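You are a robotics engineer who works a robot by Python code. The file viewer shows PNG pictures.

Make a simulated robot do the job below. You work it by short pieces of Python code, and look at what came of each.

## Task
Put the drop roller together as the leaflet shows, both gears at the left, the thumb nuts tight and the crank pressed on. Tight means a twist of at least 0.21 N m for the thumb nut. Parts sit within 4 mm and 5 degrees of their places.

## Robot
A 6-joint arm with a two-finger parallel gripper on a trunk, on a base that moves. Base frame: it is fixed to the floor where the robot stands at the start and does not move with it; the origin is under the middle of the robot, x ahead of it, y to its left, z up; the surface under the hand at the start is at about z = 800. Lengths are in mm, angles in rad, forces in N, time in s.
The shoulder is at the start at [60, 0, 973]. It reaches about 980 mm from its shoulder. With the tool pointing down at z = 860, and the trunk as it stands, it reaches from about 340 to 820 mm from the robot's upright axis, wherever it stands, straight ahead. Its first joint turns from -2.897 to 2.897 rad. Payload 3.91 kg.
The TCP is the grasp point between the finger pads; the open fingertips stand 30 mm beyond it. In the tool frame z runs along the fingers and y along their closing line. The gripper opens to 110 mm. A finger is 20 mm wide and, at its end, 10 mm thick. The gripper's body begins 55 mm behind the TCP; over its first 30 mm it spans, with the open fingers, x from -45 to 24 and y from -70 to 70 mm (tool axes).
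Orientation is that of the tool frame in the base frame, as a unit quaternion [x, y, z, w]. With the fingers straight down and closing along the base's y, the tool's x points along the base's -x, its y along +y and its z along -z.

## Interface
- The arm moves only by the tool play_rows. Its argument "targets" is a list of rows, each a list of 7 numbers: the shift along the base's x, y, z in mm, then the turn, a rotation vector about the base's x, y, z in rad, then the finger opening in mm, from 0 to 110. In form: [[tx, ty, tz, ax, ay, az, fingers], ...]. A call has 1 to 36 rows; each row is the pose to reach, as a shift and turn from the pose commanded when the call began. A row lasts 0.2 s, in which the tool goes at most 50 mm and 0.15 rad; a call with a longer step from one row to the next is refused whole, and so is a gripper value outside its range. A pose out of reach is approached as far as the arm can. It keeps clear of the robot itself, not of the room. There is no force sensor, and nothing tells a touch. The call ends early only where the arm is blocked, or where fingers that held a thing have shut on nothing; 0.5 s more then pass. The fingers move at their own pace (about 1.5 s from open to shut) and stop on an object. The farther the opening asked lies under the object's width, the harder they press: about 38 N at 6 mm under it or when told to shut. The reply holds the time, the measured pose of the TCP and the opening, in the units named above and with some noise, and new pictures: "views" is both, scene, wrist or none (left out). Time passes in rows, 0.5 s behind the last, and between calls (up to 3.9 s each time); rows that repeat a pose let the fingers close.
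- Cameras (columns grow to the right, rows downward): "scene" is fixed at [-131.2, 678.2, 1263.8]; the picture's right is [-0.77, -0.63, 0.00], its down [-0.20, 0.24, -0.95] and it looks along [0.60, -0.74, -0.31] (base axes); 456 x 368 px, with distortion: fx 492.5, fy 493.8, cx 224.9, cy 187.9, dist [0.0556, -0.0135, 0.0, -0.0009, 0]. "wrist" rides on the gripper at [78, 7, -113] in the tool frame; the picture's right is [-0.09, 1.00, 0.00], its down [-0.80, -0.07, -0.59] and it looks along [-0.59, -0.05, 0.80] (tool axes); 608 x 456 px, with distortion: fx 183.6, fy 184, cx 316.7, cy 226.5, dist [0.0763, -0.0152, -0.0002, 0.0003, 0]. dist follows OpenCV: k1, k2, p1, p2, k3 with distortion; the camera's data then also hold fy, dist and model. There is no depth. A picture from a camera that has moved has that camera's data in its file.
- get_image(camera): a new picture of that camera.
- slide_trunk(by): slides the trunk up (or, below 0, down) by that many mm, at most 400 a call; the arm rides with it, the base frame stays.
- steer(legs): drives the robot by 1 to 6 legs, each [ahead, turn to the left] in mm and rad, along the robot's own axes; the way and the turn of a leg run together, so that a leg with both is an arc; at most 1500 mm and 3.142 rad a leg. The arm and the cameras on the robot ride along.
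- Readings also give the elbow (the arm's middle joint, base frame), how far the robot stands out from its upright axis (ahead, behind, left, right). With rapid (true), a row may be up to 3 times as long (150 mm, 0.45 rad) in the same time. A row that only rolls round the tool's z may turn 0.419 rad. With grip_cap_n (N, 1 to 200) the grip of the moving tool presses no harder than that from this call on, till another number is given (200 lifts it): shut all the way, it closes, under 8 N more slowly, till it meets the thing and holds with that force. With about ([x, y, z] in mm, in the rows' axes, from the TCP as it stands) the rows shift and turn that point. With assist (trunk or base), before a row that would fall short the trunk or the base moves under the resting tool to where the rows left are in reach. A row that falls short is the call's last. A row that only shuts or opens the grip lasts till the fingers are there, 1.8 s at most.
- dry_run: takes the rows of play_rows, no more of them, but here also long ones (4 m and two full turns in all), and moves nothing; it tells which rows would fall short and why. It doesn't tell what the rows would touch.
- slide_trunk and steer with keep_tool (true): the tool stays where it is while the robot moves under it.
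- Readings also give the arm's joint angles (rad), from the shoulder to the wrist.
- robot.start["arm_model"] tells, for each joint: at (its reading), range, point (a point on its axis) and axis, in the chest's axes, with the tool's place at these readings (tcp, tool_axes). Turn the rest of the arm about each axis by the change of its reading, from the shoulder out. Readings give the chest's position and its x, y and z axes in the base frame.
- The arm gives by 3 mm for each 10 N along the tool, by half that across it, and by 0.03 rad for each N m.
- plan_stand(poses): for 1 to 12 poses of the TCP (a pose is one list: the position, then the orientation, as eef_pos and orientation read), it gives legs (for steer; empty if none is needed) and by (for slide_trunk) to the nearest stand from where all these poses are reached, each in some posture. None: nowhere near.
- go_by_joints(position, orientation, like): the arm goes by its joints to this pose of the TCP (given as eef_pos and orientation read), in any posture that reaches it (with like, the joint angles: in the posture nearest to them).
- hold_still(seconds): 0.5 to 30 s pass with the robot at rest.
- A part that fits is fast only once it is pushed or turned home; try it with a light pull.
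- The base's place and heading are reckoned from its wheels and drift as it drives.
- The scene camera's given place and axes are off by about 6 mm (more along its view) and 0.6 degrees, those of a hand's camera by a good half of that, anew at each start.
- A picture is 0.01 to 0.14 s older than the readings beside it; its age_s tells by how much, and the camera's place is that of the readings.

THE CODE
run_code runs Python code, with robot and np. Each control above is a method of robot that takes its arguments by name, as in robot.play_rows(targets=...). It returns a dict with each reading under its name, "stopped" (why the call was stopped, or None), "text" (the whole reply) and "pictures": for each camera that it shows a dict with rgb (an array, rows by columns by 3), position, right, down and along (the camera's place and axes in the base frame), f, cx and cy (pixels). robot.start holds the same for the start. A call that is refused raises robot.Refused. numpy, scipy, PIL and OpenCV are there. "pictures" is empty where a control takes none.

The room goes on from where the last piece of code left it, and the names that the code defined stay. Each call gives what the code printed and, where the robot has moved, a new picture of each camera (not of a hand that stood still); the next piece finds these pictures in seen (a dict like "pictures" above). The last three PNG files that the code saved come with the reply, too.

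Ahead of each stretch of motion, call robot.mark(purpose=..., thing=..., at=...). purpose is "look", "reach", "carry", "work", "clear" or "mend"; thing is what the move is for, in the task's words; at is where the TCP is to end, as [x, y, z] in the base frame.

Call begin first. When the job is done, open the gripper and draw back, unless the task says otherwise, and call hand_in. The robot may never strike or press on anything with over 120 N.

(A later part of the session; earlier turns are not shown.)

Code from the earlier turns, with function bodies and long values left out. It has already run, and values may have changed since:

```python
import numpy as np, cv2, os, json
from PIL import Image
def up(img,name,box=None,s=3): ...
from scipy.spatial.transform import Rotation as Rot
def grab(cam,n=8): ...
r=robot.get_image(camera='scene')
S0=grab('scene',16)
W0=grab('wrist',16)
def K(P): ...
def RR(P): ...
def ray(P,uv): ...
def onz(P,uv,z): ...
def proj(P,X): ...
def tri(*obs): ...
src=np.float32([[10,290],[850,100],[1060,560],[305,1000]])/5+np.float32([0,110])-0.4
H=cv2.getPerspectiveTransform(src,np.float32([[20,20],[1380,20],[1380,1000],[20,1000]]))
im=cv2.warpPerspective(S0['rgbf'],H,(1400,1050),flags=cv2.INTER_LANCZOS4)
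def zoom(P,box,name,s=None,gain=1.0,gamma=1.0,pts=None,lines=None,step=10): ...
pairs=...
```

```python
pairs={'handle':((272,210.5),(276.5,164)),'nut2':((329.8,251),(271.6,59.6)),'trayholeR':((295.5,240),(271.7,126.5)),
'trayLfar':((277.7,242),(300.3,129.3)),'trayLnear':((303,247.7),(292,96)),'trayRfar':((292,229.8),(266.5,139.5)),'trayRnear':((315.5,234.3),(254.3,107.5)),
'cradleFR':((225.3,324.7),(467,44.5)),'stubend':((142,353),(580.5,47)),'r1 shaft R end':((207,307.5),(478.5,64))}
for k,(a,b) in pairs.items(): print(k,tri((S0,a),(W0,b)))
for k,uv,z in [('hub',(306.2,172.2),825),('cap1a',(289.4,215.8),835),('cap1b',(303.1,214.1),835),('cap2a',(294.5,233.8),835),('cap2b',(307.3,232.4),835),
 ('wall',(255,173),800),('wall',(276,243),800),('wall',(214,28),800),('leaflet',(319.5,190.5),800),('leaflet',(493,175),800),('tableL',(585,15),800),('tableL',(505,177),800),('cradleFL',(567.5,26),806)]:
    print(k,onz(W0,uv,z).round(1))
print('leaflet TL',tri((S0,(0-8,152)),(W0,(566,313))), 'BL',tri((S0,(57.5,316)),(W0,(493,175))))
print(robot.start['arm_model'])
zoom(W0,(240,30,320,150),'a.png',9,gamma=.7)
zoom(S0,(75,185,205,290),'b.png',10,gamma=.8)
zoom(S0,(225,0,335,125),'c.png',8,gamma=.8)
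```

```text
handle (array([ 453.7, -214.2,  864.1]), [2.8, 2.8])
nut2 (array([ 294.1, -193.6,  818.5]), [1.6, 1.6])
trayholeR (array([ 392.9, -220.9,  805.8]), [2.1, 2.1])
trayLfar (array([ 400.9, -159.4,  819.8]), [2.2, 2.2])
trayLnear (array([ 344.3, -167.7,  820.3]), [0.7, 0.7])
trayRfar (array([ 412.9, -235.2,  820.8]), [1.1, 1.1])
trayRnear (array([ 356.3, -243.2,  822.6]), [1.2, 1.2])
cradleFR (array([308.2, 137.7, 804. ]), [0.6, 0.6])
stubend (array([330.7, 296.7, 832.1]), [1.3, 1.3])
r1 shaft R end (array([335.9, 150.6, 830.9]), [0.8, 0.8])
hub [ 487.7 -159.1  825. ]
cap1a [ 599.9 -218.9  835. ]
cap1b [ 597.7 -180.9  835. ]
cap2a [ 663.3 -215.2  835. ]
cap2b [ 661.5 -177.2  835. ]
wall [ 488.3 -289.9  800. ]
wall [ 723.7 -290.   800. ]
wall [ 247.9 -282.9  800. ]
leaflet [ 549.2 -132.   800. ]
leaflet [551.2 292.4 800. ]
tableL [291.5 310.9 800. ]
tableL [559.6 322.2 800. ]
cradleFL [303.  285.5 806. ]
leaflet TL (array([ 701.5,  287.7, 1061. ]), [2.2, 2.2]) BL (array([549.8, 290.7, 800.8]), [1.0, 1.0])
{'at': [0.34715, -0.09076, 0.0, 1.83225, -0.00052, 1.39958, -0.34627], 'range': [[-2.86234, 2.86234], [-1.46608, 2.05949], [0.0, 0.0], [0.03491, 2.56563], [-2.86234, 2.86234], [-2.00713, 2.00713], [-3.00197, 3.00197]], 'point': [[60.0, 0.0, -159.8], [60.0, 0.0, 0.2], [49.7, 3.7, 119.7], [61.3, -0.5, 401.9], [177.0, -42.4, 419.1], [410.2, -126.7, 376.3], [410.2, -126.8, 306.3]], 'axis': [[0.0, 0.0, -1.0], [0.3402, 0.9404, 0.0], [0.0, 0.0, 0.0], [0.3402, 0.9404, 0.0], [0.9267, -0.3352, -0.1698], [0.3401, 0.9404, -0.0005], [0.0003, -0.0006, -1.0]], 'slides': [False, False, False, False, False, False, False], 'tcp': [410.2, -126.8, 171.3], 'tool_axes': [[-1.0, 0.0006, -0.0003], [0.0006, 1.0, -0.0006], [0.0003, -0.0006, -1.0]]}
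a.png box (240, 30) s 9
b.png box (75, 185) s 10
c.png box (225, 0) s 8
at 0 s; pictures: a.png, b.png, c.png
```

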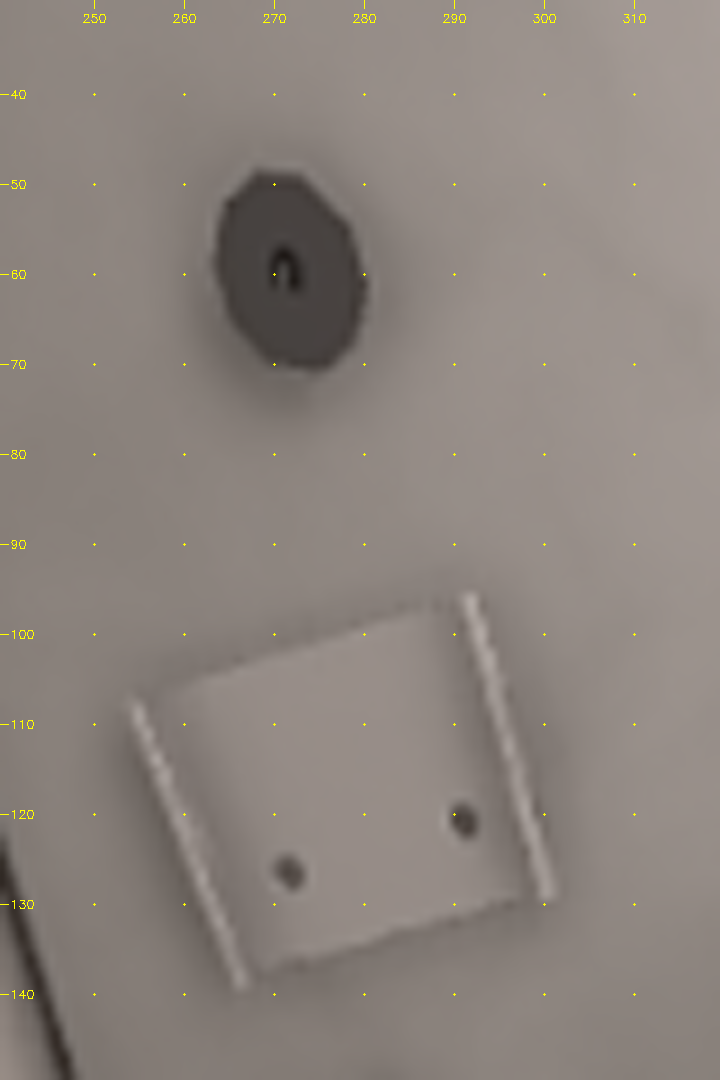

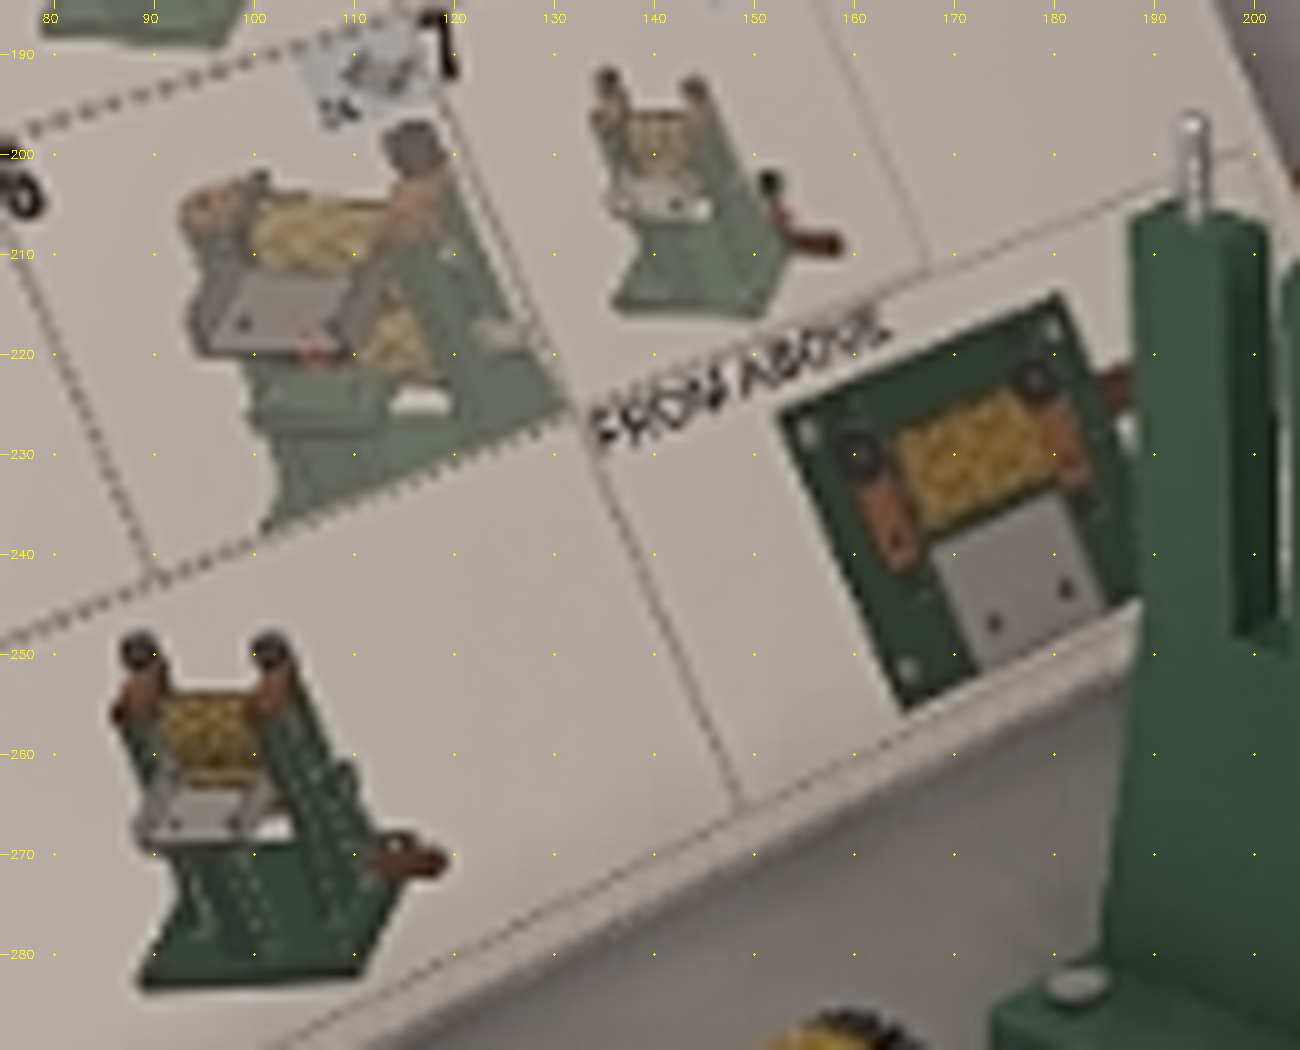

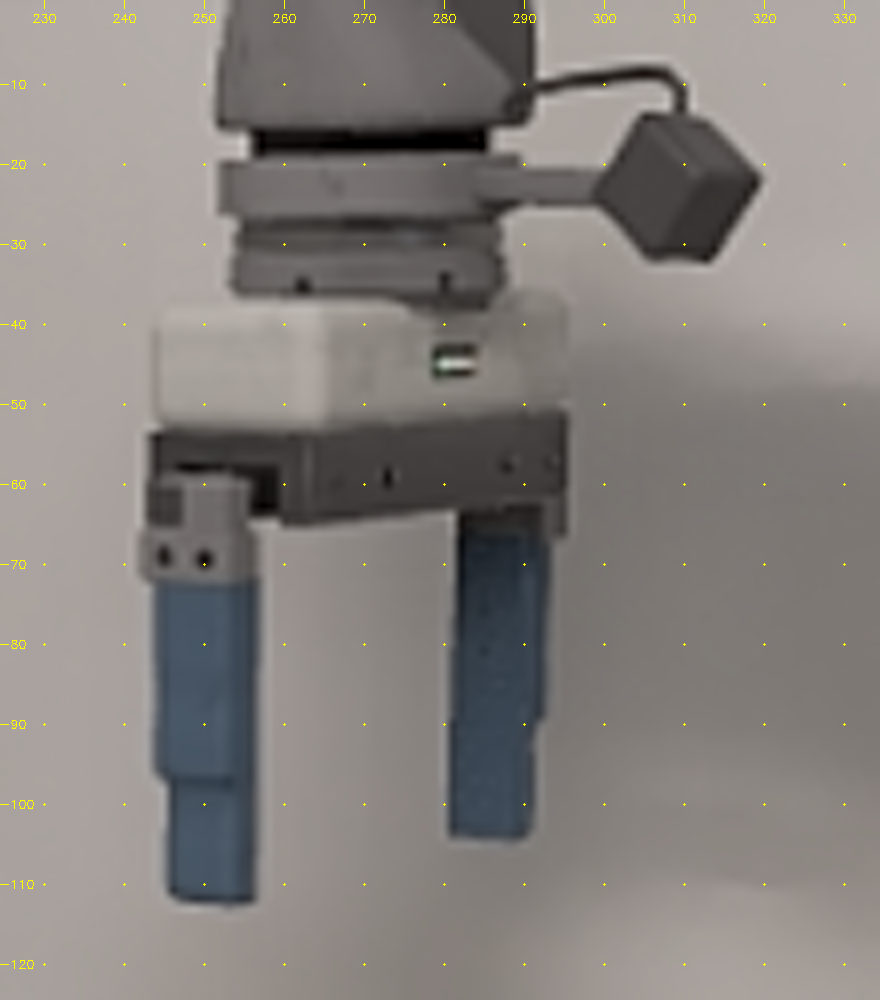

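```python
ps=[robot.get_image(camera='wrist')['pictures']['wrist'] for i in range(5)]
for p in ps: print(p['position'],p['right'],p['along'])
print('cap2 corner',tri((S0,(208.5,202.5)),(W0,(290.6,231))))
def box(c,h,R=np.eye(3)):
    c=np.array(c,float);V=lambda a,b,d:c+R@(np.array([a,b,d])*h)
    L=[[V(-1,-1,s),V(1,-1,s),V(1,1,s),V(-1,1,s),V(-1,-1,s)] for s in(-1,1)]
    return L+[[V(a,b,-1),V(a,b,1)] for a in(-1,1) for b in(-1,1)]
def circ(c,ax,r,n=24):
    ax=np.array(ax,float);ax/=np.linalg.norm(ax);a=np.cross(ax,[1,0,0] if abs(ax[0])<.9 else [0,1,0]);a/=np.linalg.norm(a);b=np.cross(ax,a)
    return [np.array(c)+r*(np.cos(t)*a+np.sin(t)*b) for t in np.linspace(0,2*np.pi,n+1)]
pairs={'LF top outer front':((213.2,213),(472,111.3)),'LF top inner front':((217.5,211),(460.5,112.5)),'LB top outer back':((187.5,206.3),(455,158.5)),'LB outer slot':((197,208.5),(459.5,143.3)),'LB inner slot':((201.3,206.7),(449.3,144.3)),
'RF inner front':((249,196.5),(388.6,122.3)),'RF outer front':((252.7,194.8),(378.5,123.3)),'slotL bottom back outer':((198,248),(432,132.3)),
'shelf L back':((231.5,242),(432,94.5)),'shelf L front':((246,246.7),(440.5,65)),'shelf R back':((252.5,230.5),(389.5,100.3))}
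for k,(a,b) in pairs.items(): print(k,tri((S0,a),(W0,b)))
def roller(c,yaw,stub=True,R=22):
    c=np.array(c,float);a=np.array([-np.sin(yaw),np.cos(yaw),0])
    L=[circ(c+a*s,a,r) for s,r in [(-62,6),(-44,R+1.5),(-34,R+1.5),(43,R),(62,6)]]
    if stub: L+=[circ(c+a*s,a,r) for s,r in [(62,10),(65,10),(85,6)]]
    return L
L=roller((333.7,212,831.3),0.035)+roller((412,214.7,831.3),0.035,False)
zoom(W0,(435,15,595,145),'a.png',8,gamma=.7,lines=L)
zoom(S0,(90,275,235,368),'b.png',9,gamma=.7,lines=L)
```

```text
[ 332.5 -119.4 1256.1] [ 0.0897  0.996  -0.0014] [ 0.5921 -0.0544 -0.8041]
[ 332.5 -119.4 1256.1] [ 0.0897  0.996  -0.0014] [ 0.5921 -0.0544 -0.8041]
[ 332.5 -119.4 1256.1] [ 0.0897  0.996  -0.0014] [ 0.5921 -0.0544 -0.8041]
[ 332.5 -119.4 1256.1] [ 0.0897  0.996  -0.0014] [ 0.5921 -0.0544 -0.8041]
[ 332.5 -119.4 1256.1] [ 0.0897  0.996  -0.0014] [ 0.5921 -0.0544 -0.8041]
cap2 corner (array([ 656.2, -224. ,  834. ]), [3.1, 3.1])
LF top outer front (array([381.8,  79.8, 962.4]), [0.9, 0.9])
LF top inner front (array([382.2,  66.9, 961.8]), [1.7, 1.7])
LB top outer back (array([441.3,  81.2, 961.3]), [0.5, 0.5])
LB outer slot (array([420. ,  79.4, 961.6]), [0.6, 0.6])
LB inner slot (array([420.5,  66.7, 960.9]), [1.3, 1.3])
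RF inner front (array([382.2, -24.7, 964.1]), [1.8, 1.8])
RF outer front (array([382.4, -37.7, 963.8]), [2.3, 2.3])
slotL bottom back outer (array([419.2,  78.1, 885.3]), [1.6, 1.6])
shelf L back (array([362.7,  52.4, 904.4]), [1.4, 1.4])
shelf L front (array([330.5,  53.2, 905.2]), [1.1, 1.1])
shelf R back (array([362.3,  -9.8, 906.1]), [1.4, 1.4])
a.png box (435, 15) s 8
b.png box (90, 275) s 9
at 0 s; pictures: a.png, b.png
```

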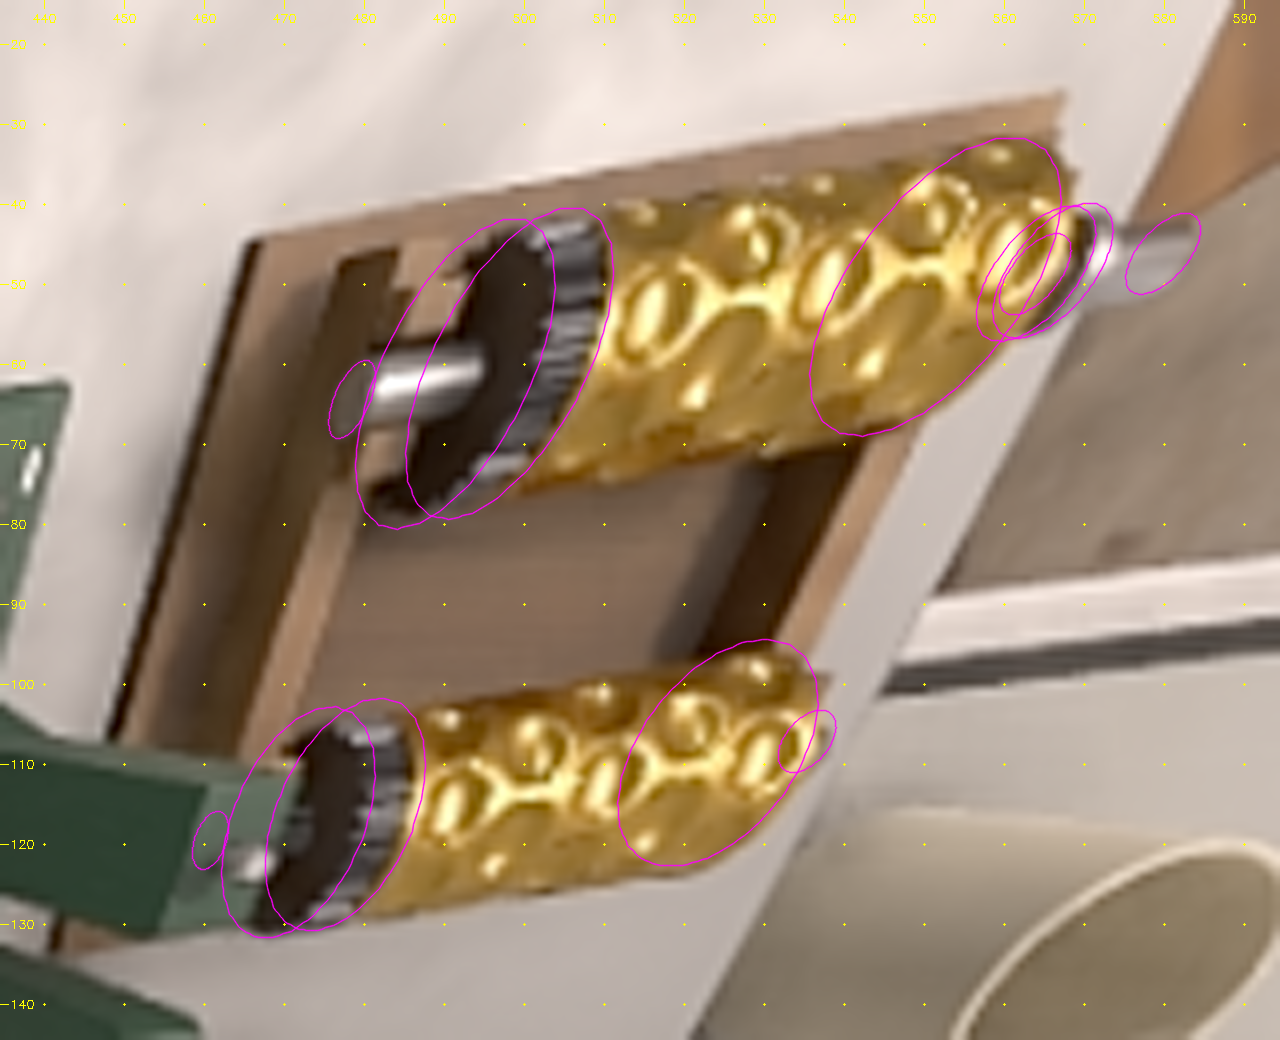

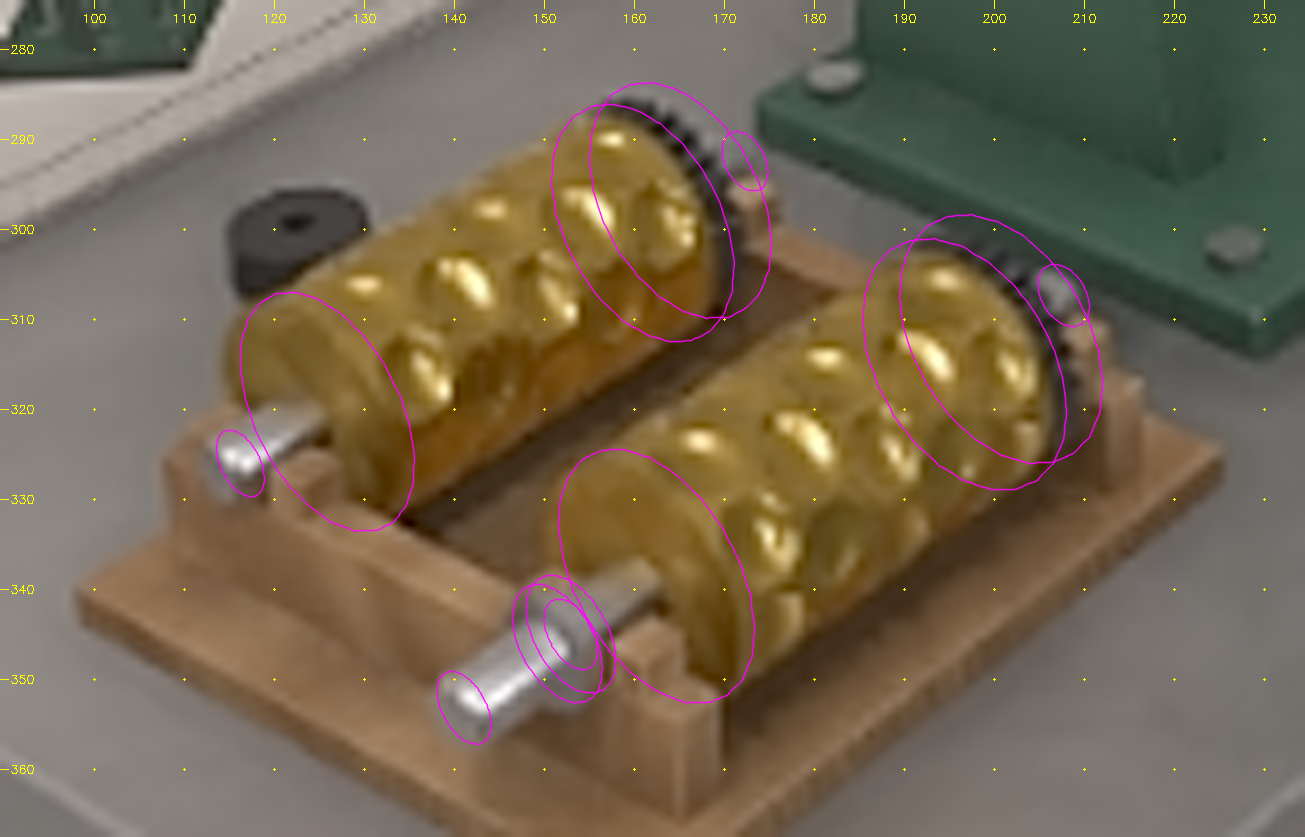

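```python
from scipy.spatial.transform import Slerp
from scipy.optimize import least_squares
AM=robot.start['arm_model']
R0=np.diag([-1.,1,-1])
def Rz(a): return Rot.from_rotvec([0,0,a]).as_matrix()
def Rx(a): return Rot.from_rotvec([a,0,0]).as_matrix()
def Ry(a): return Rot.from_rotvec([0,a,0]).as_matrix()
def Rv(v): return Rot.from_rotvec(v).as_matrix()
def lg(R): return Rot.from_matrix(R).as_rotvec()
D=np.deg2rad
def down(psi): return Rz(D(psi))@R0
Rs=Rot.from_matrix(np.array(AM['tool_axes']).T).as_matrix(); ps=np.array([410.2,-126.8,1143.7])
MT_R=Rs.T@RR(W0).T; MT_p=Rs.T@(W0['position']-ps); print(MT_p,MT_R.T.round(4))
def toolpose(P):
    R=RR(P).T@MT_R.T; return np.array(P['position'])-R@MT_p,R
cmd=dict(p=ps.copy(),R=Rs.copy(),g=110.)
LOG=[]
def plan(wps,v=42,w=0.14,blend=40,acc=2.0):
    """wps: list of (pos,R,g); smooth path with rounded corners"""
    pts=[(cmd['p'],cmd['R'],cmd['g'])]
    for p,R,g in wps:
        pts.append((pts[-1][0] if p is None else np.array(p,float),pts[-1][1] if R is None else R,pts[-1][2] if g is None else g))
    cost=[max(np.linalg.norm(b[0]-a[0])/v,np.linalg.norm(lg(b[1]@a[1].T))/w,1e-3) for a,b in zip(pts,pts[1:])]
    s=np.r_[0,np.cumsum(cost)];Pp=np.array([p[0] for p in pts])
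    sl=Slerp(s,Rot.from_matrix([p[1] for p in pts]))
    lin=lambda t:np.array([np.interp(t,s,Pp[:,k]) for k in range(3)])
    def pos(t):
        for i in range(1,len(pts)-1):
            h=min(blend/v,cost[i-1]/2,cost[i]/2)
            if h>0 and abs(t-s[i])<h:
                u=(t-s[i]+h)/(2*h);return (1-u)**2*lin(s[i]-h)+2*u*(1-u)*Pp[i]+u*u*lin(s[i]+h)
        return lin(t)
    n=int(np.ceil(s[-1]))
    while True:
        k=np.arange(n)+.5;vv=np.minimum(1,np.minimum(k,n-k)/acc)
        if vv.sum()>=s[-1]:break
        n+=1
    ts=np.minimum(np.cumsum(vv)/vv.sum()*s[-1],s[-1])
    return [(pos(t),sl(t).as_matrix(),float(np.interp(t,s,[p[2] for p in pts]))) for t in ts]
def rows(path): return [[*map(float,p-cmd['p']),*map(float,lg(R@cmd['R'].T)),float(g)] for p,R,g in path]
def play(path,quiet=False,**kw):
    r=None
    for i in range(0,len(path),36):
        ch=path[i:i+36]
        r=robot.play_rows(targets=rows(ch),views='wrist',**kw)
        cmd.update(p=ch[-1][0].copy(),R=ch[-1][1].copy(),g=ch[-1][2])
        p,R=toolpose(r['pictures']['wrist']);r['tp']=p;r['tR']=R;r['cp']=cmd['p'].copy();r['cR']=cmd['R'].copy();LOG.append(r)
        if not quiet or r['stopped']: print('t',r['t'],'cmd',cmd['p'].round(1),'cam-cmd',(p-cmd['p']).round(2),'eef-cmd',(r['eef_pos']-cmd['p']).round(1),'rot',lg(R@cmd['R'].T).round(4),'open',r['opening'],'q',r['joint angles'],'trunk',r['trunk travel left (down, up)'])
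        if r['stopped']: print('STOPPED',r['text']);break
    return r
def move(wps,v=42,w=0.14,blend=40,**kw): return play(plan(wps,v,w,blend),**kw)
def grip(g,**kw): return play([(cmd['p'],cmd['R'],g)],**kw)
def dry(wps,**k):
    path=plan(wps,**k)
    if len(path)>36: path=[path[int(i)] for i in np.linspace(0,len(path)-1,36)]
    print(len(path),robot.dry_run(targets=rows(path))['text'])
wp=[((360,110,1085),down(-60),80),((333.5,219,915),down(-88),66)]
dry(wp+[((333.5,219,846),None,None)])
```

```text
[  77.67068163    7.28594051 -112.42771138] [[-8.910e-02  9.960e-01  8.000e-04]
 [-8.011e-01 -7.120e-02 -5.943e-01]
 [-5.919e-01 -5.360e-02  8.043e-01]]
16 every row is in reach
at 0 s; pictures: scene, wrist
```

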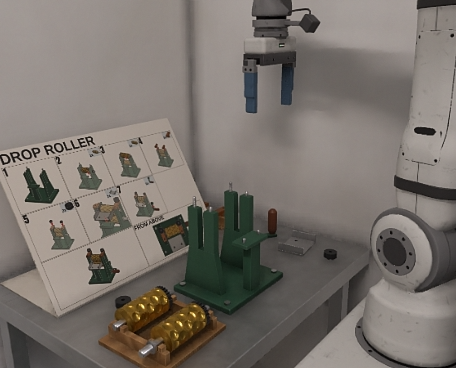

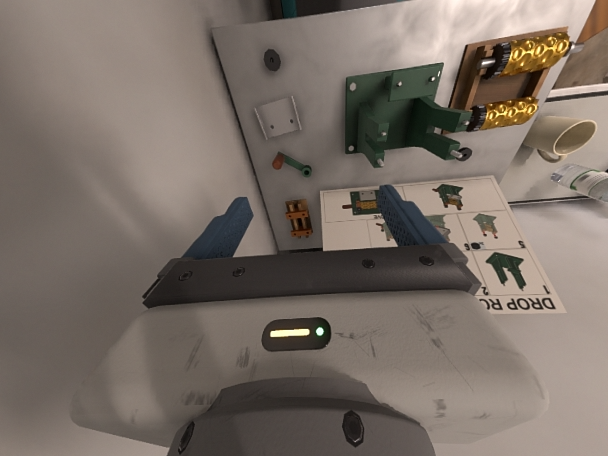

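```python
robot.mark(purpose='reach',thing='lower roller',at=[333.5,219,846])
r=move(wp,blend=80)
W1=grab('wrist');S1=grab('scene')
L=roller((333.7,213,831),0.035,R=21)+roller((412,216,831),0.035,False,R=21)
zoom(W1,(170,20,470,270),'a.png',4,gamma=.7,lines=L)
```

```text
t 3.5 cmd [333.5 219.  915. ] cam-cmd [ 1.27  1.88 -0.91] eef-cmd [ 0.8 -0.4 -1.6] rot [-0.0013  0.0036 -0.002 ] open 66.2 q [-0.672, 0.094, 0.0, 2.313, 0.003, 0.74, 2.208] trunk [-398.0, 212.0]
a.png box (170, 20) s 4
at 4 s; pictures: scene, wrist, a.png
```

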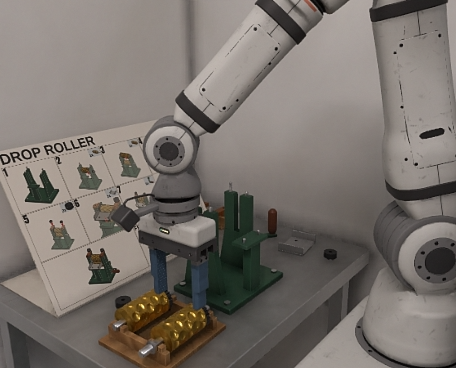

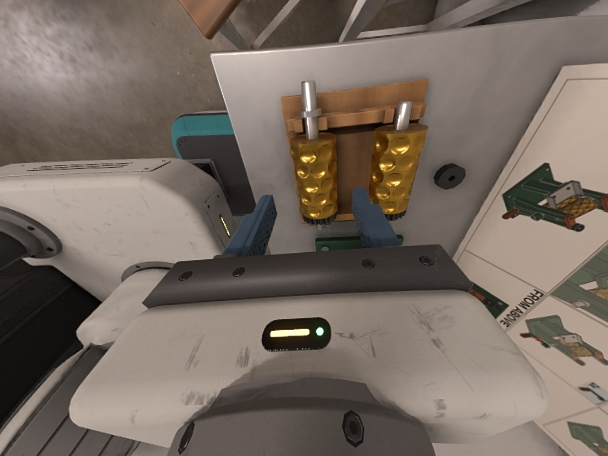

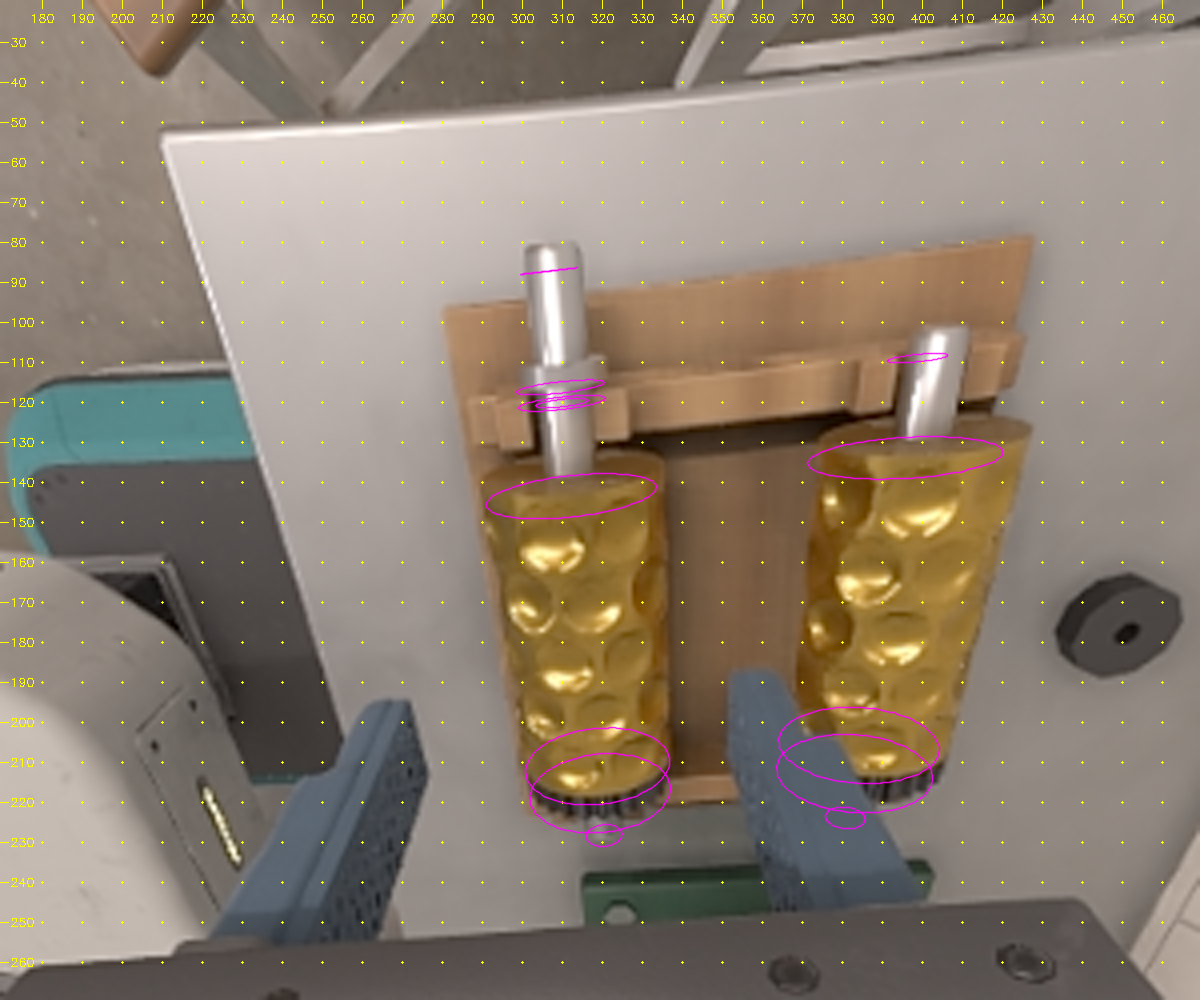

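```python
def fingers(P,g):
    p,R=toolpose(P);L=[]
    for s in(-1,1):
        L+=box(p+R@np.array([0,s*(g/2+5),17]),(10,5,13),R)
    return L
print(W1['position'],r['pictures']['wrist']['position'])
zoom(W1,(270,70,470,245),'a.png',6,gamma=.7)
zoom(W1,(220,175,410,265),'b.png',7,gamma=.6,lines=fingers(W1,66))
up(np.rot90((255*(W1['rgbf'][140:456,450:608]/255)**.7).astype(np.uint8),1),'c.png',None,4.5)
```

```text
[ 339.9  298.9 1026.4] [ 339.9  298.9 1026.4]
a.png box (270, 70) s 6
b.png box (220, 175) s 7
at 4 s; pictures: a.png, b.png, c.png
```

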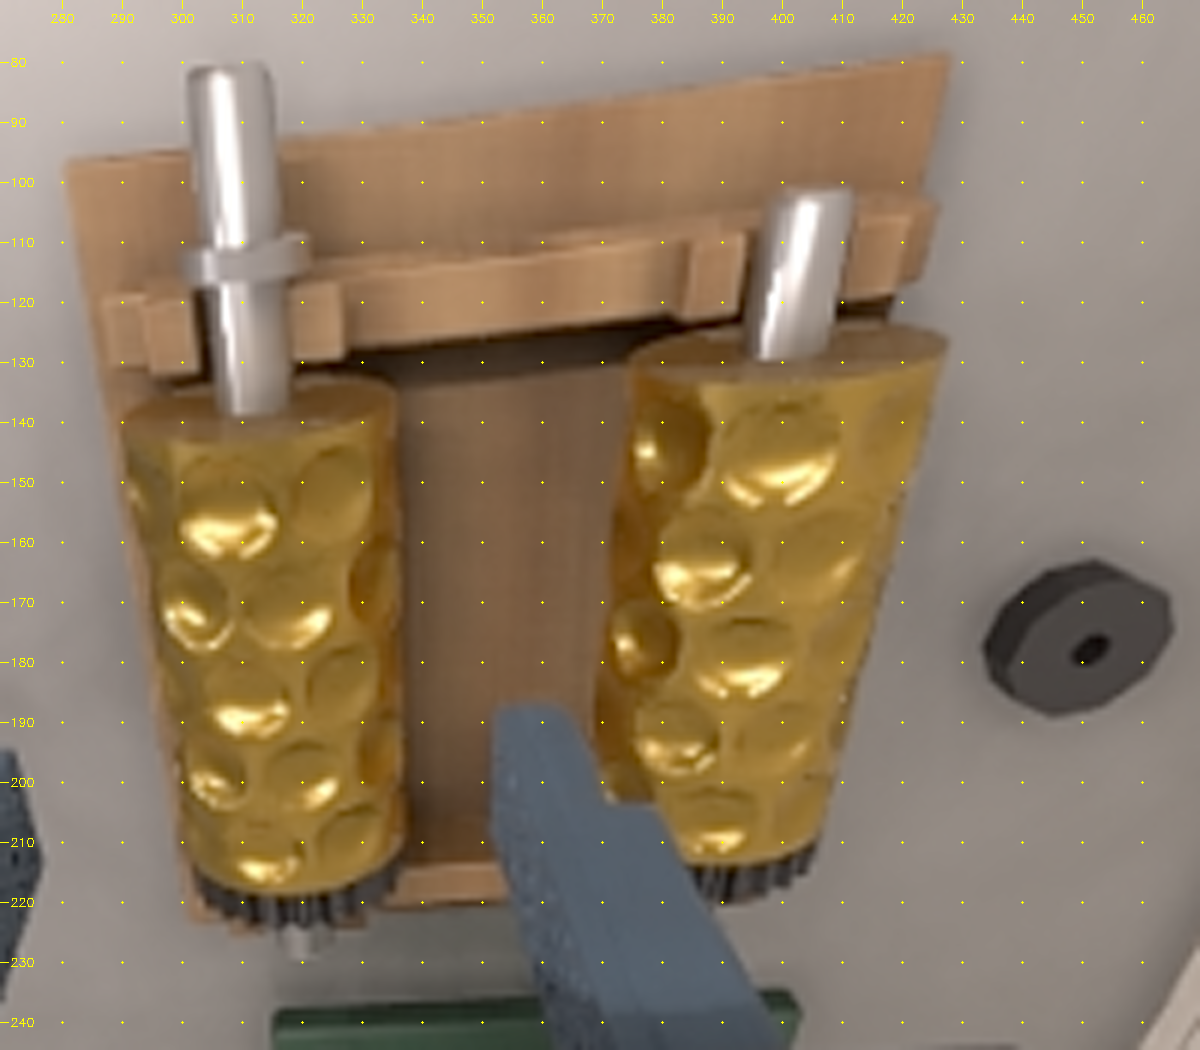

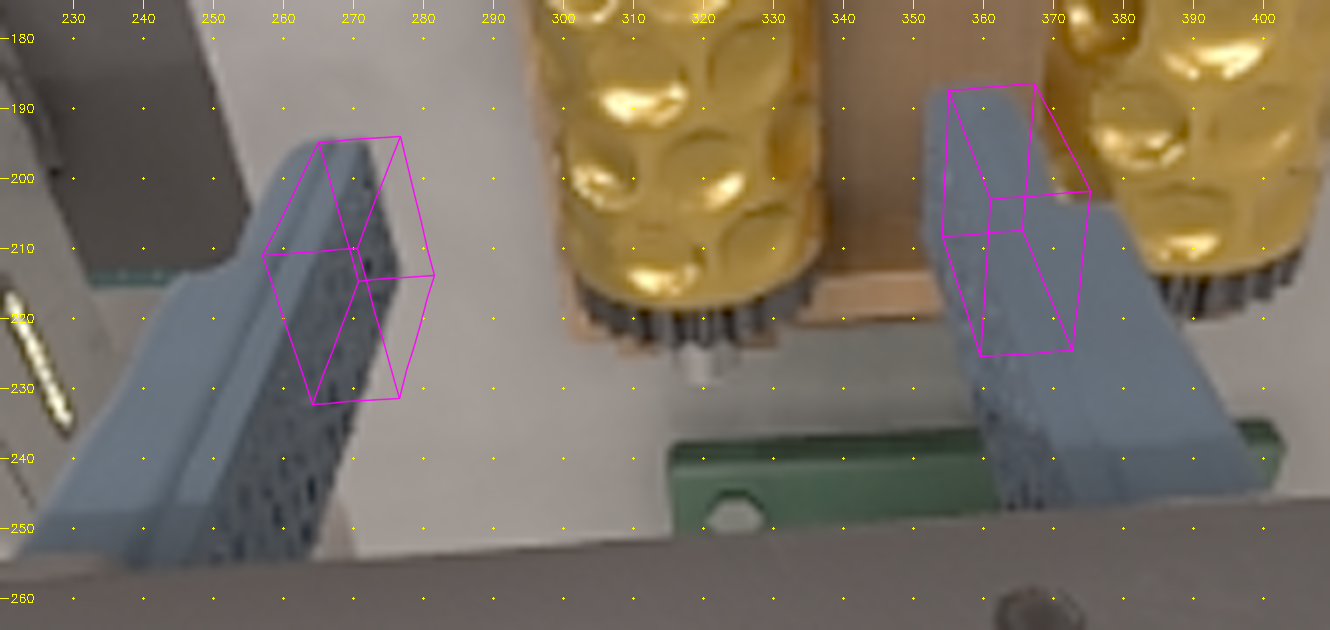

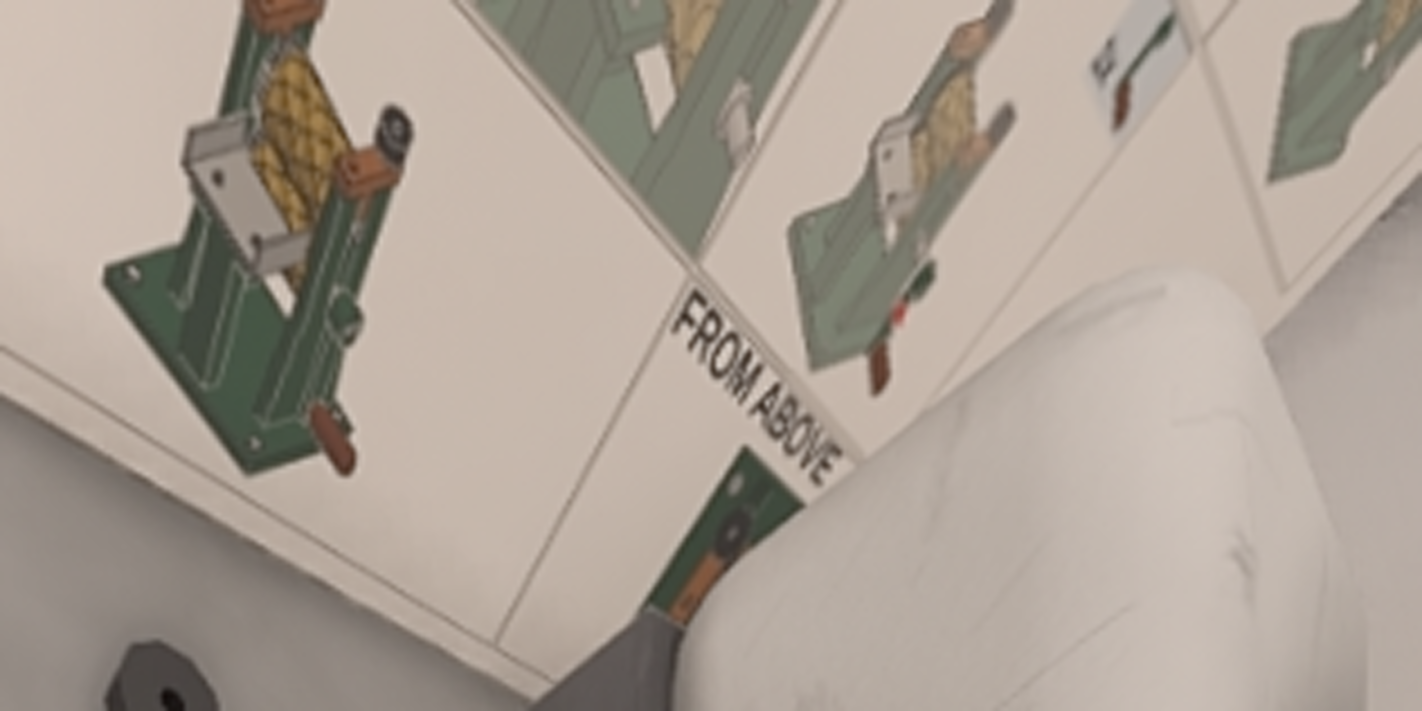

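```python
zoom(W0,(205,175,425,265),'a.png',6,gamma=.6,lines=fingers(W0,110))
zoom(S0,(235,80,305,122),'b.png',14,gamma=.7,lines=fingers(W0,110))
zoom(S1,(130,215,230,320),'c.png',10,gamma=.7,lines=fingers(W1,66))
```

```text
a.png box (205, 175) s 6
b.png box (235, 80) s 14
c.png box (130, 215) s 10
at 4 s; pictures: a.png, b.png, c.png
```

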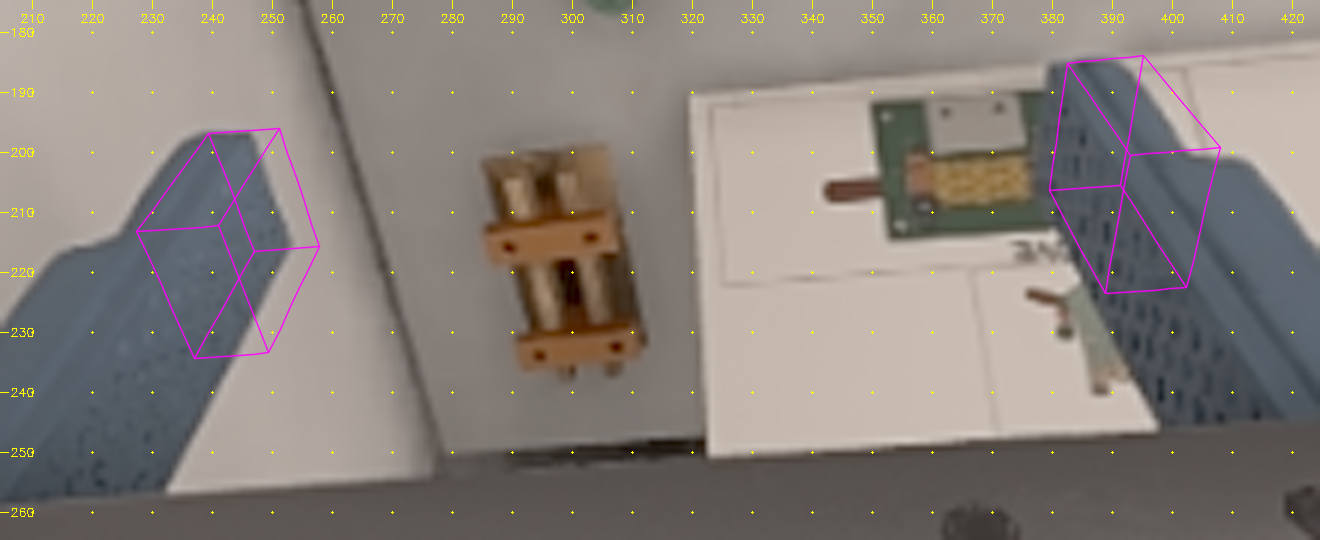

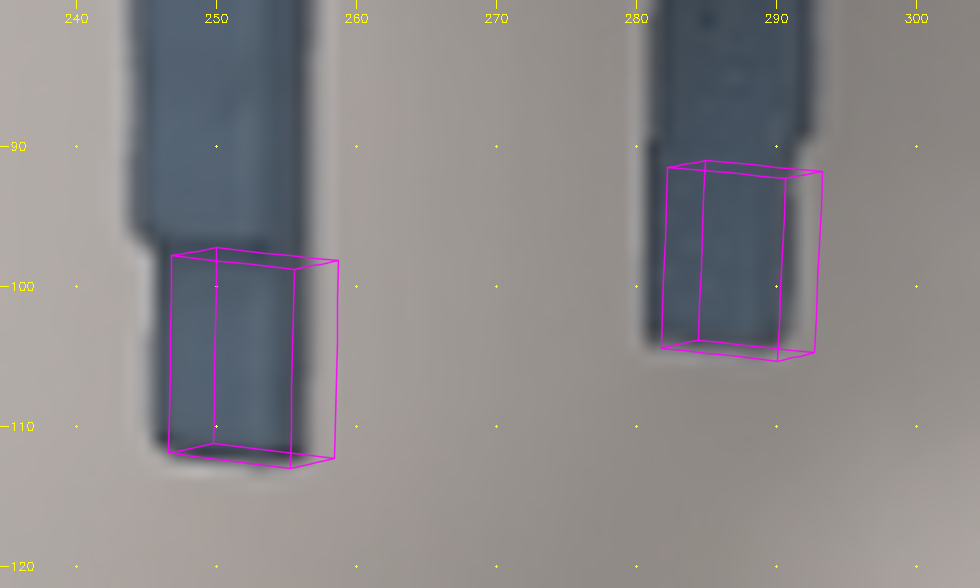

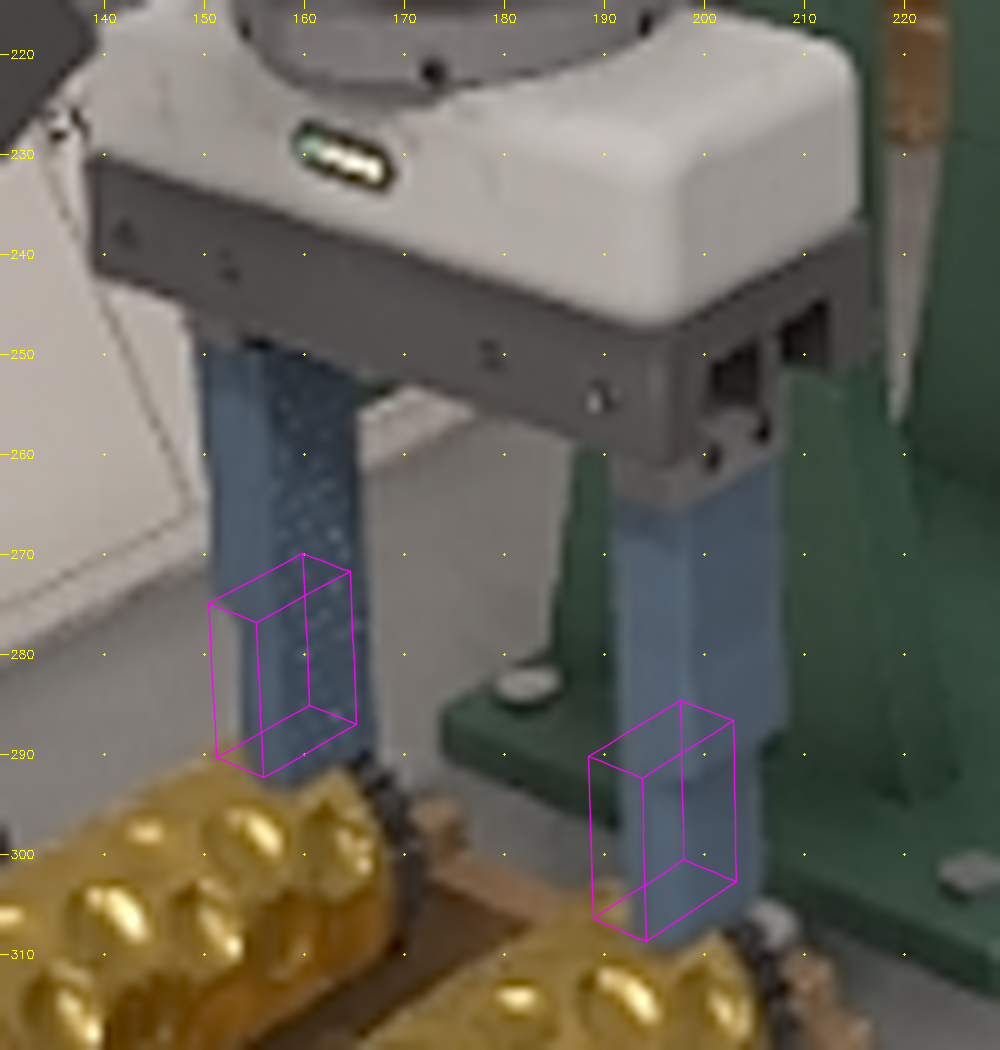

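```python
V={'S0':S0,'W0':W0,'S1':S1,'W1':W1}
OBS=[]   # (view, landmark, uv, sigma)
def ob(view,sig=0.5,**k):
    for n,uv in k.items():
        OBS[:]=[o for o in OBS if not(o[0]==view and o[1]==n)];OBS.append((view,n,np.array(uv,float),sig))
ob('S0',studL=(193.7,196.6),pinL=(210,207),studR=(230,182),pinR=(246,191.6),tpinL=(243.7,238.4),tpinR=(257.8,230),boltFR=(273.3,269.8),boltFL=(226.7,301.5),cornFR=(282.5,272.5),cornFL=(229.7,310.3),cornBL=(173.3,286),nut1=(122.5,299.3),nut2=(329.8,251),trayholeR=(295.5,240),cradleFR=(225.5,324.7),cradleBL=(97.7,340.2),stubend=(142,353.5),lfo=(213.2,213),lfi=(217.5,211),rfi=(249,196.5),rfo=(252.7,194.8),leafBL=(57.5,316))
ob('W0',studL=(460,155.3),pinL=(466.5,122.3),studR=(381.7,164.3),pinR=(383.8,133.3),tpinL=(432.7,78.2),tpinR=(399.7,83),boltFR=(352.5,86.4),cornFR=(346.8,77),cornFL=(443.2,62.3),nut1=(464.6,154.5),nut2=(271.3,59.8),trayholeR=(271.7,126.5),cradleFR=(467,44.3),cradleFL=(567.7,25.8),lfo=(472,111.3),lfi=(460.5,112.5),rfi=(388.6,122.3),rfo=(378.5,123.3),leafBL=(493,175))
ob('W1',nut1=(451.5,177.8),cradleFL=(280.7,96.2),cradleBL=(428,78.5),cradleFR=(301,223),stubend=(307.7,80.3),boltFL=(324.6,248.7),cornFL=(315.2,241),cornBL=(403.3,237.5),leafBL=(561,66))
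# tool-fixed marks: (view, wrist view for pose, side, x sign, opening, uv)
TOB=[('W0','W0',-1,1,110,(246.3,196.4)),('W0','W0',-1,-1,110,(253,215)),('W0','W0',1,1,110,(379.4,185)),('W0','W0',1,-1,110,(376.8,205.5)),
('W1','W1',-1,1,66,(271.7,194.2)),('W1','W1',-1,-1,66,(276.7,213)),('W1','W1',1,1,66,(352,187.3)),('W1','W1',1,-1,66,(351.2,207.5)),
('S0','W0',1,1,110,(256.5,112)),('S0','W0',-1,-1,110,(280.6,104)),('S1','W1',1,1,66,(158,293.7)),('S1','W1',-1,1,66,(191.8,307.5))]
CAL=dict(W=np.zeros(6),S=np.zeros(6));LM={}
def cor(P,kind=None,c=None):
    if kind is None: kind='W' if P['f']<300 else 'S'
    c=CAL[kind] if c is None else c
    Q=dict(P);R=RR(P);Q['position']=P['position']+R.T@c[:3];R2=Rv(c[3:])@R
    Q['right'],Q['down'],Q['along']=R2;Q['raw']=P;return Q
def fproj(P,X):
    c=(np.atleast_2d(X)-P['position'])@np.array([P['right'],P['down'],P['along']]).T
    x=c[:,0]/c[:,2];y=c[:,1]/c[:,2];r2=x*x+y*y;k1,k2,p1,p2,_=P['dist'];f=1+k1*r2+k2*r2*r2
    return np.c_[P['f']*(x*f+2*p1*x*y+p2*(r2+2*x*x))+P['cx'],P['fy']*(y*f+p1*(r2+2*y*y)+2*p2*x*y)+P['cy']]
def BA(verbose=True,vs=0.3,vr=0.001):
    names=sorted({o[1] for o in OBS if sum(1 for q in OBS if q[1]==o[1])>1})
    X0=[tri(*[(V[o[0]],o[2]) for o in OBS if o[1]==n])[0] for n in names]
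    wv=sorted({o[0] for o in OBS if o[0][0]=='W'})
    O=[o for o in OBS if o[1] in names];nw=len(wv)
    def res(x):
        c=dict(W=x[:6],S=x[6:12]);fg=x[12:15];dv=x[15:15+6*nw].reshape(-1,6);X=x[15+6*nw:].reshape(-1,3)
        C={k:cor(V[k],k[0],c[k[0]]+(dv[wv.index(k)] if k in wv else 0)) for k in {o[0] for o in O}}
        out=[(fproj(C[o[0]],X[names.index(o[1])])[0]-o[2])/o[3] for o in O]
        C={k:cor(V[k],k[0],c[k[0]]) for k in {o[0] for o in TOB}}
        for v,w,s,sx,g,uv in TOB:
            p,R=TP[w];out.append((fproj(C[v],p+R@np.array([sx*(10+fg[0]),s*(g/2+fg[1]),30+fg[2]]))[0]-uv)/(0.4 if v[0]=='W' else .7))
        out+=[x[:3]/3,x[3:6]/0.006,x[6:9]/[6,6,10],x[9:12]/0.01,fg/[.7,.7,.4],(dv/([vs]*3+[vr]*3)).ravel()]
        return np.concatenate(out)
    TP={w:toolpose(V[w]) for w in {t[1] for t in TOB}}
    s=least_squares(res,np.r_[np.zeros(15+6*nw),np.ravel(X0)],loss='soft_l1',f_scale=2,x_scale='jac');x=s.x
    CAL.update(W=x[:6],S=x[6:12]);sd=np.sqrt(np.diag(np.linalg.inv(s.jac.T@s.jac)))
    print('W',x[:6].round(4),'+-',sd[:6].round(4),'\nS',x[6:12].round(4),'fg',x[12:15].round(2),'cost',round(s.cost,1),len(s.fun)-len(x))
    for i,n in enumerate(names):
        LM[n]=x[15+6*nw+3*i:][:3]
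        if verbose: print(n,LM[n].round(1),[(o[0],(s.fun[2*j:2*j+2]*o[3]).round(1).tolist()) for j,o in enumerate(O) if o[1]==n])
    if verbose: print(s.fun[2*len(O):2*len(O)+2*len(TOB)].round(1));print(dict(zip(wv,x[15:15+6*nw].reshape(-1,6).round(4).tolist())))
BA()
C1=cor(W1)
z=LM['stubend'][2]
for k,uv in dict(stubend=(307.7,80.3),face=(312.8,137.5),faceL=(290,140.3),faceR=(335.7,134.8),collarOutL=(300.3,111.3),collarInL=(300.8,115.8),gearL=(301.5,216),gearR=(336,213),f2=(401,128.3),f2L=(374.5,130.5),f2R=(427.8,126.3),s2end=(405,101.5)).items(): print(k,onz(C1,uv,z).round(1))
```

```text
W [ 2.9961e+00 -4.8230e-01  1.1434e+00  4.2000e-03 -1.3000e-03 -3.6000e-03] +- [0.5299 0.517  0.9419 0.0028 0.0029 0.0019] 
S [-4.0417e+00 -3.7755e+00 -3.1754e+00  3.9000e-03 -4.5000e-03 -1.6100e-02] fg [-0.49  0.52 -0.  ] cost 13.2 55
boltFL [343.2  96.8 814.2] [('S0', [0.1, -0.1]), ('W1', [0.0, -0.2])]
boltFR [343.3 -49.4 813.8] [('S0', [0.0, 0.0]), ('W0', [0.0, 0.0])]
cornBL [463.6 106.7 807.3] [('S0', [-0.2, 0.1]), ('W1', [-0.1, 0.1])]
cornFL [328.9 107.6 807.6] [('S0', [-0.2, -0.1]), ('W0', [-0.1, -0.1]), ('W1', [-0.0, -0.0])]
cornFR [329.  -59.7 808.2] [('S0', [-0.2, -0.0]), ('W0', [-0.1, -0.1])]
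cradleBL [442.8 294.2 805. ] [('S0', [0.1, 0.0]), ('W1', [0.0, -0.0])]
cradleFL [307.1 291.  805.2] [('W0', [-0.0, 0.5]), ('W1', [-0.4, 0.0])]
cradleFR [310.7 141.1 804.3] [('S0', [0.1, 0.0]), ('W0', [0.1, -0.2]), ('W1', [0.5, -0.0])]
leafBL [552.5 292.7 804.4] [('S0', [0.1, 0.3]), ('W0', [-0.0, -0.4]), ('W1', [0.2, 0.1])]
lfi [383.3  68.5 963.1] [('S0', [0.3, 0.1]), ('W0', [0.1, 0.2])]
lfo [383.2  81.5 963.9] [('S0', [-0.2, -0.1]), ('W0', [-0.1, -0.1])]
nut1 [492.8 202.3 814.8] [('S0', [0.0, -0.0]), ('W0', [0.1, 0.4]), ('W1', [-0.2, -0.1])]
nut2 [ 295.2 -191.2  814. ] [('S0', [-0.1, 0.0]), ('W0', [-0.0, -0.0])]
pinL [394.2  75.7 970.3] [('S0', [0.2, 0.1]), ('W0', [0.1, 0.2])]
pinR [394.2 -28.7 970.2] [('S0', [-0.0, -0.0]), ('W0', [-0.0, -0.0])]
rfi [382.7 -22.4 964.6] [('S0', [-0.1, -0.0]), ('W0', [-0.0, -0.0])]
rfo [382.7 -35.4 964.1] [('S0', [0.3, 0.1]), ('W0', [0.1, 0.2])]
stubend [335.1 300.5 832.7] [('S0', [-1.3, 0.1]), ('W1', [-0.3, 0.3])]
studL [432.2  75.6 981.6] [('S0', [0.1, 0.0]), ('W0', [0.0, 0.1])]
studR [432.6 -29.4 981.7] [('S0', [0.2, 0.1]), ('W0', [0.1, 0.1])]
tpinL [344.9  45.7 914. ] [('S0', [-0.2, -0.1]), ('W0', [-0.1, -0.1])]
tpinR [344.9   1.6 914.7] [('S0', [0.2, 0.0]), ('W0', [0.1, 0.1])]
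trayholeR [ 394.  -218.3  802.6] [('S0', [0.0, 0.0]), ('W0', [0.0, 0.0])]
[-0.6 -0.5 -0.2  0.2 -0.1 -0.4 -0.1 -0.7  0.5 -0.   0.7  0.6 -0.2  0.2
  0.4 -0.4  0.2  0.1 -0.4 -0.5  0.5 -0.7  0.3 -0.7]
{'W0': [0.0566, 0.126, 0.0215, 0.0004, 0.0001, -0.0004], 'W1': [-0.1174, 0.1594, 0.046, 0.0002, 0.0, 0.0001]}
stubend [335.5 300.9 832.7]
face [336.7 260.1 832.7]
faceL [314.7 258.9 832.7]
faceR [358.4 261.1 832.7]
collarOutL [327.2 281.1 832.7]
collarInL [327.3 277.8 832.7]
gearL [316.2 172.3 832.7]
gearR [359.3 174.2 832.7]
f2 [417.6 262.  832.7]
f2L [394.  262.1 832.7]
f2R [440.9 261.5 832.7]
s2end [416.2 281.6 832.7]
at 4 s; pictures: none, as the robot has not moved
```

```python
r=play(plan([((335.9,218.5,848),down(-88.6),62)],v=25)+[(np.array((335.9,218.5,848)),down(-88.6),0)])
W2=grab('wrist');S2=grab('scene')
```

```text
t 6.2 cmd [335.9 218.5 848. ] cam-cmd [0.88 0.93 1.02] eef-cmd [ 0.1 -0.2 -0.3] rot [ 0.0033 -0.0002  0.0018] open 43.7 q [-0.667, 0.236, 0.0, 2.372, 0.009, 0.531, 2.206] trunk [-398.0, 212.0]
at 6 s; pictures: scene, wrist
```

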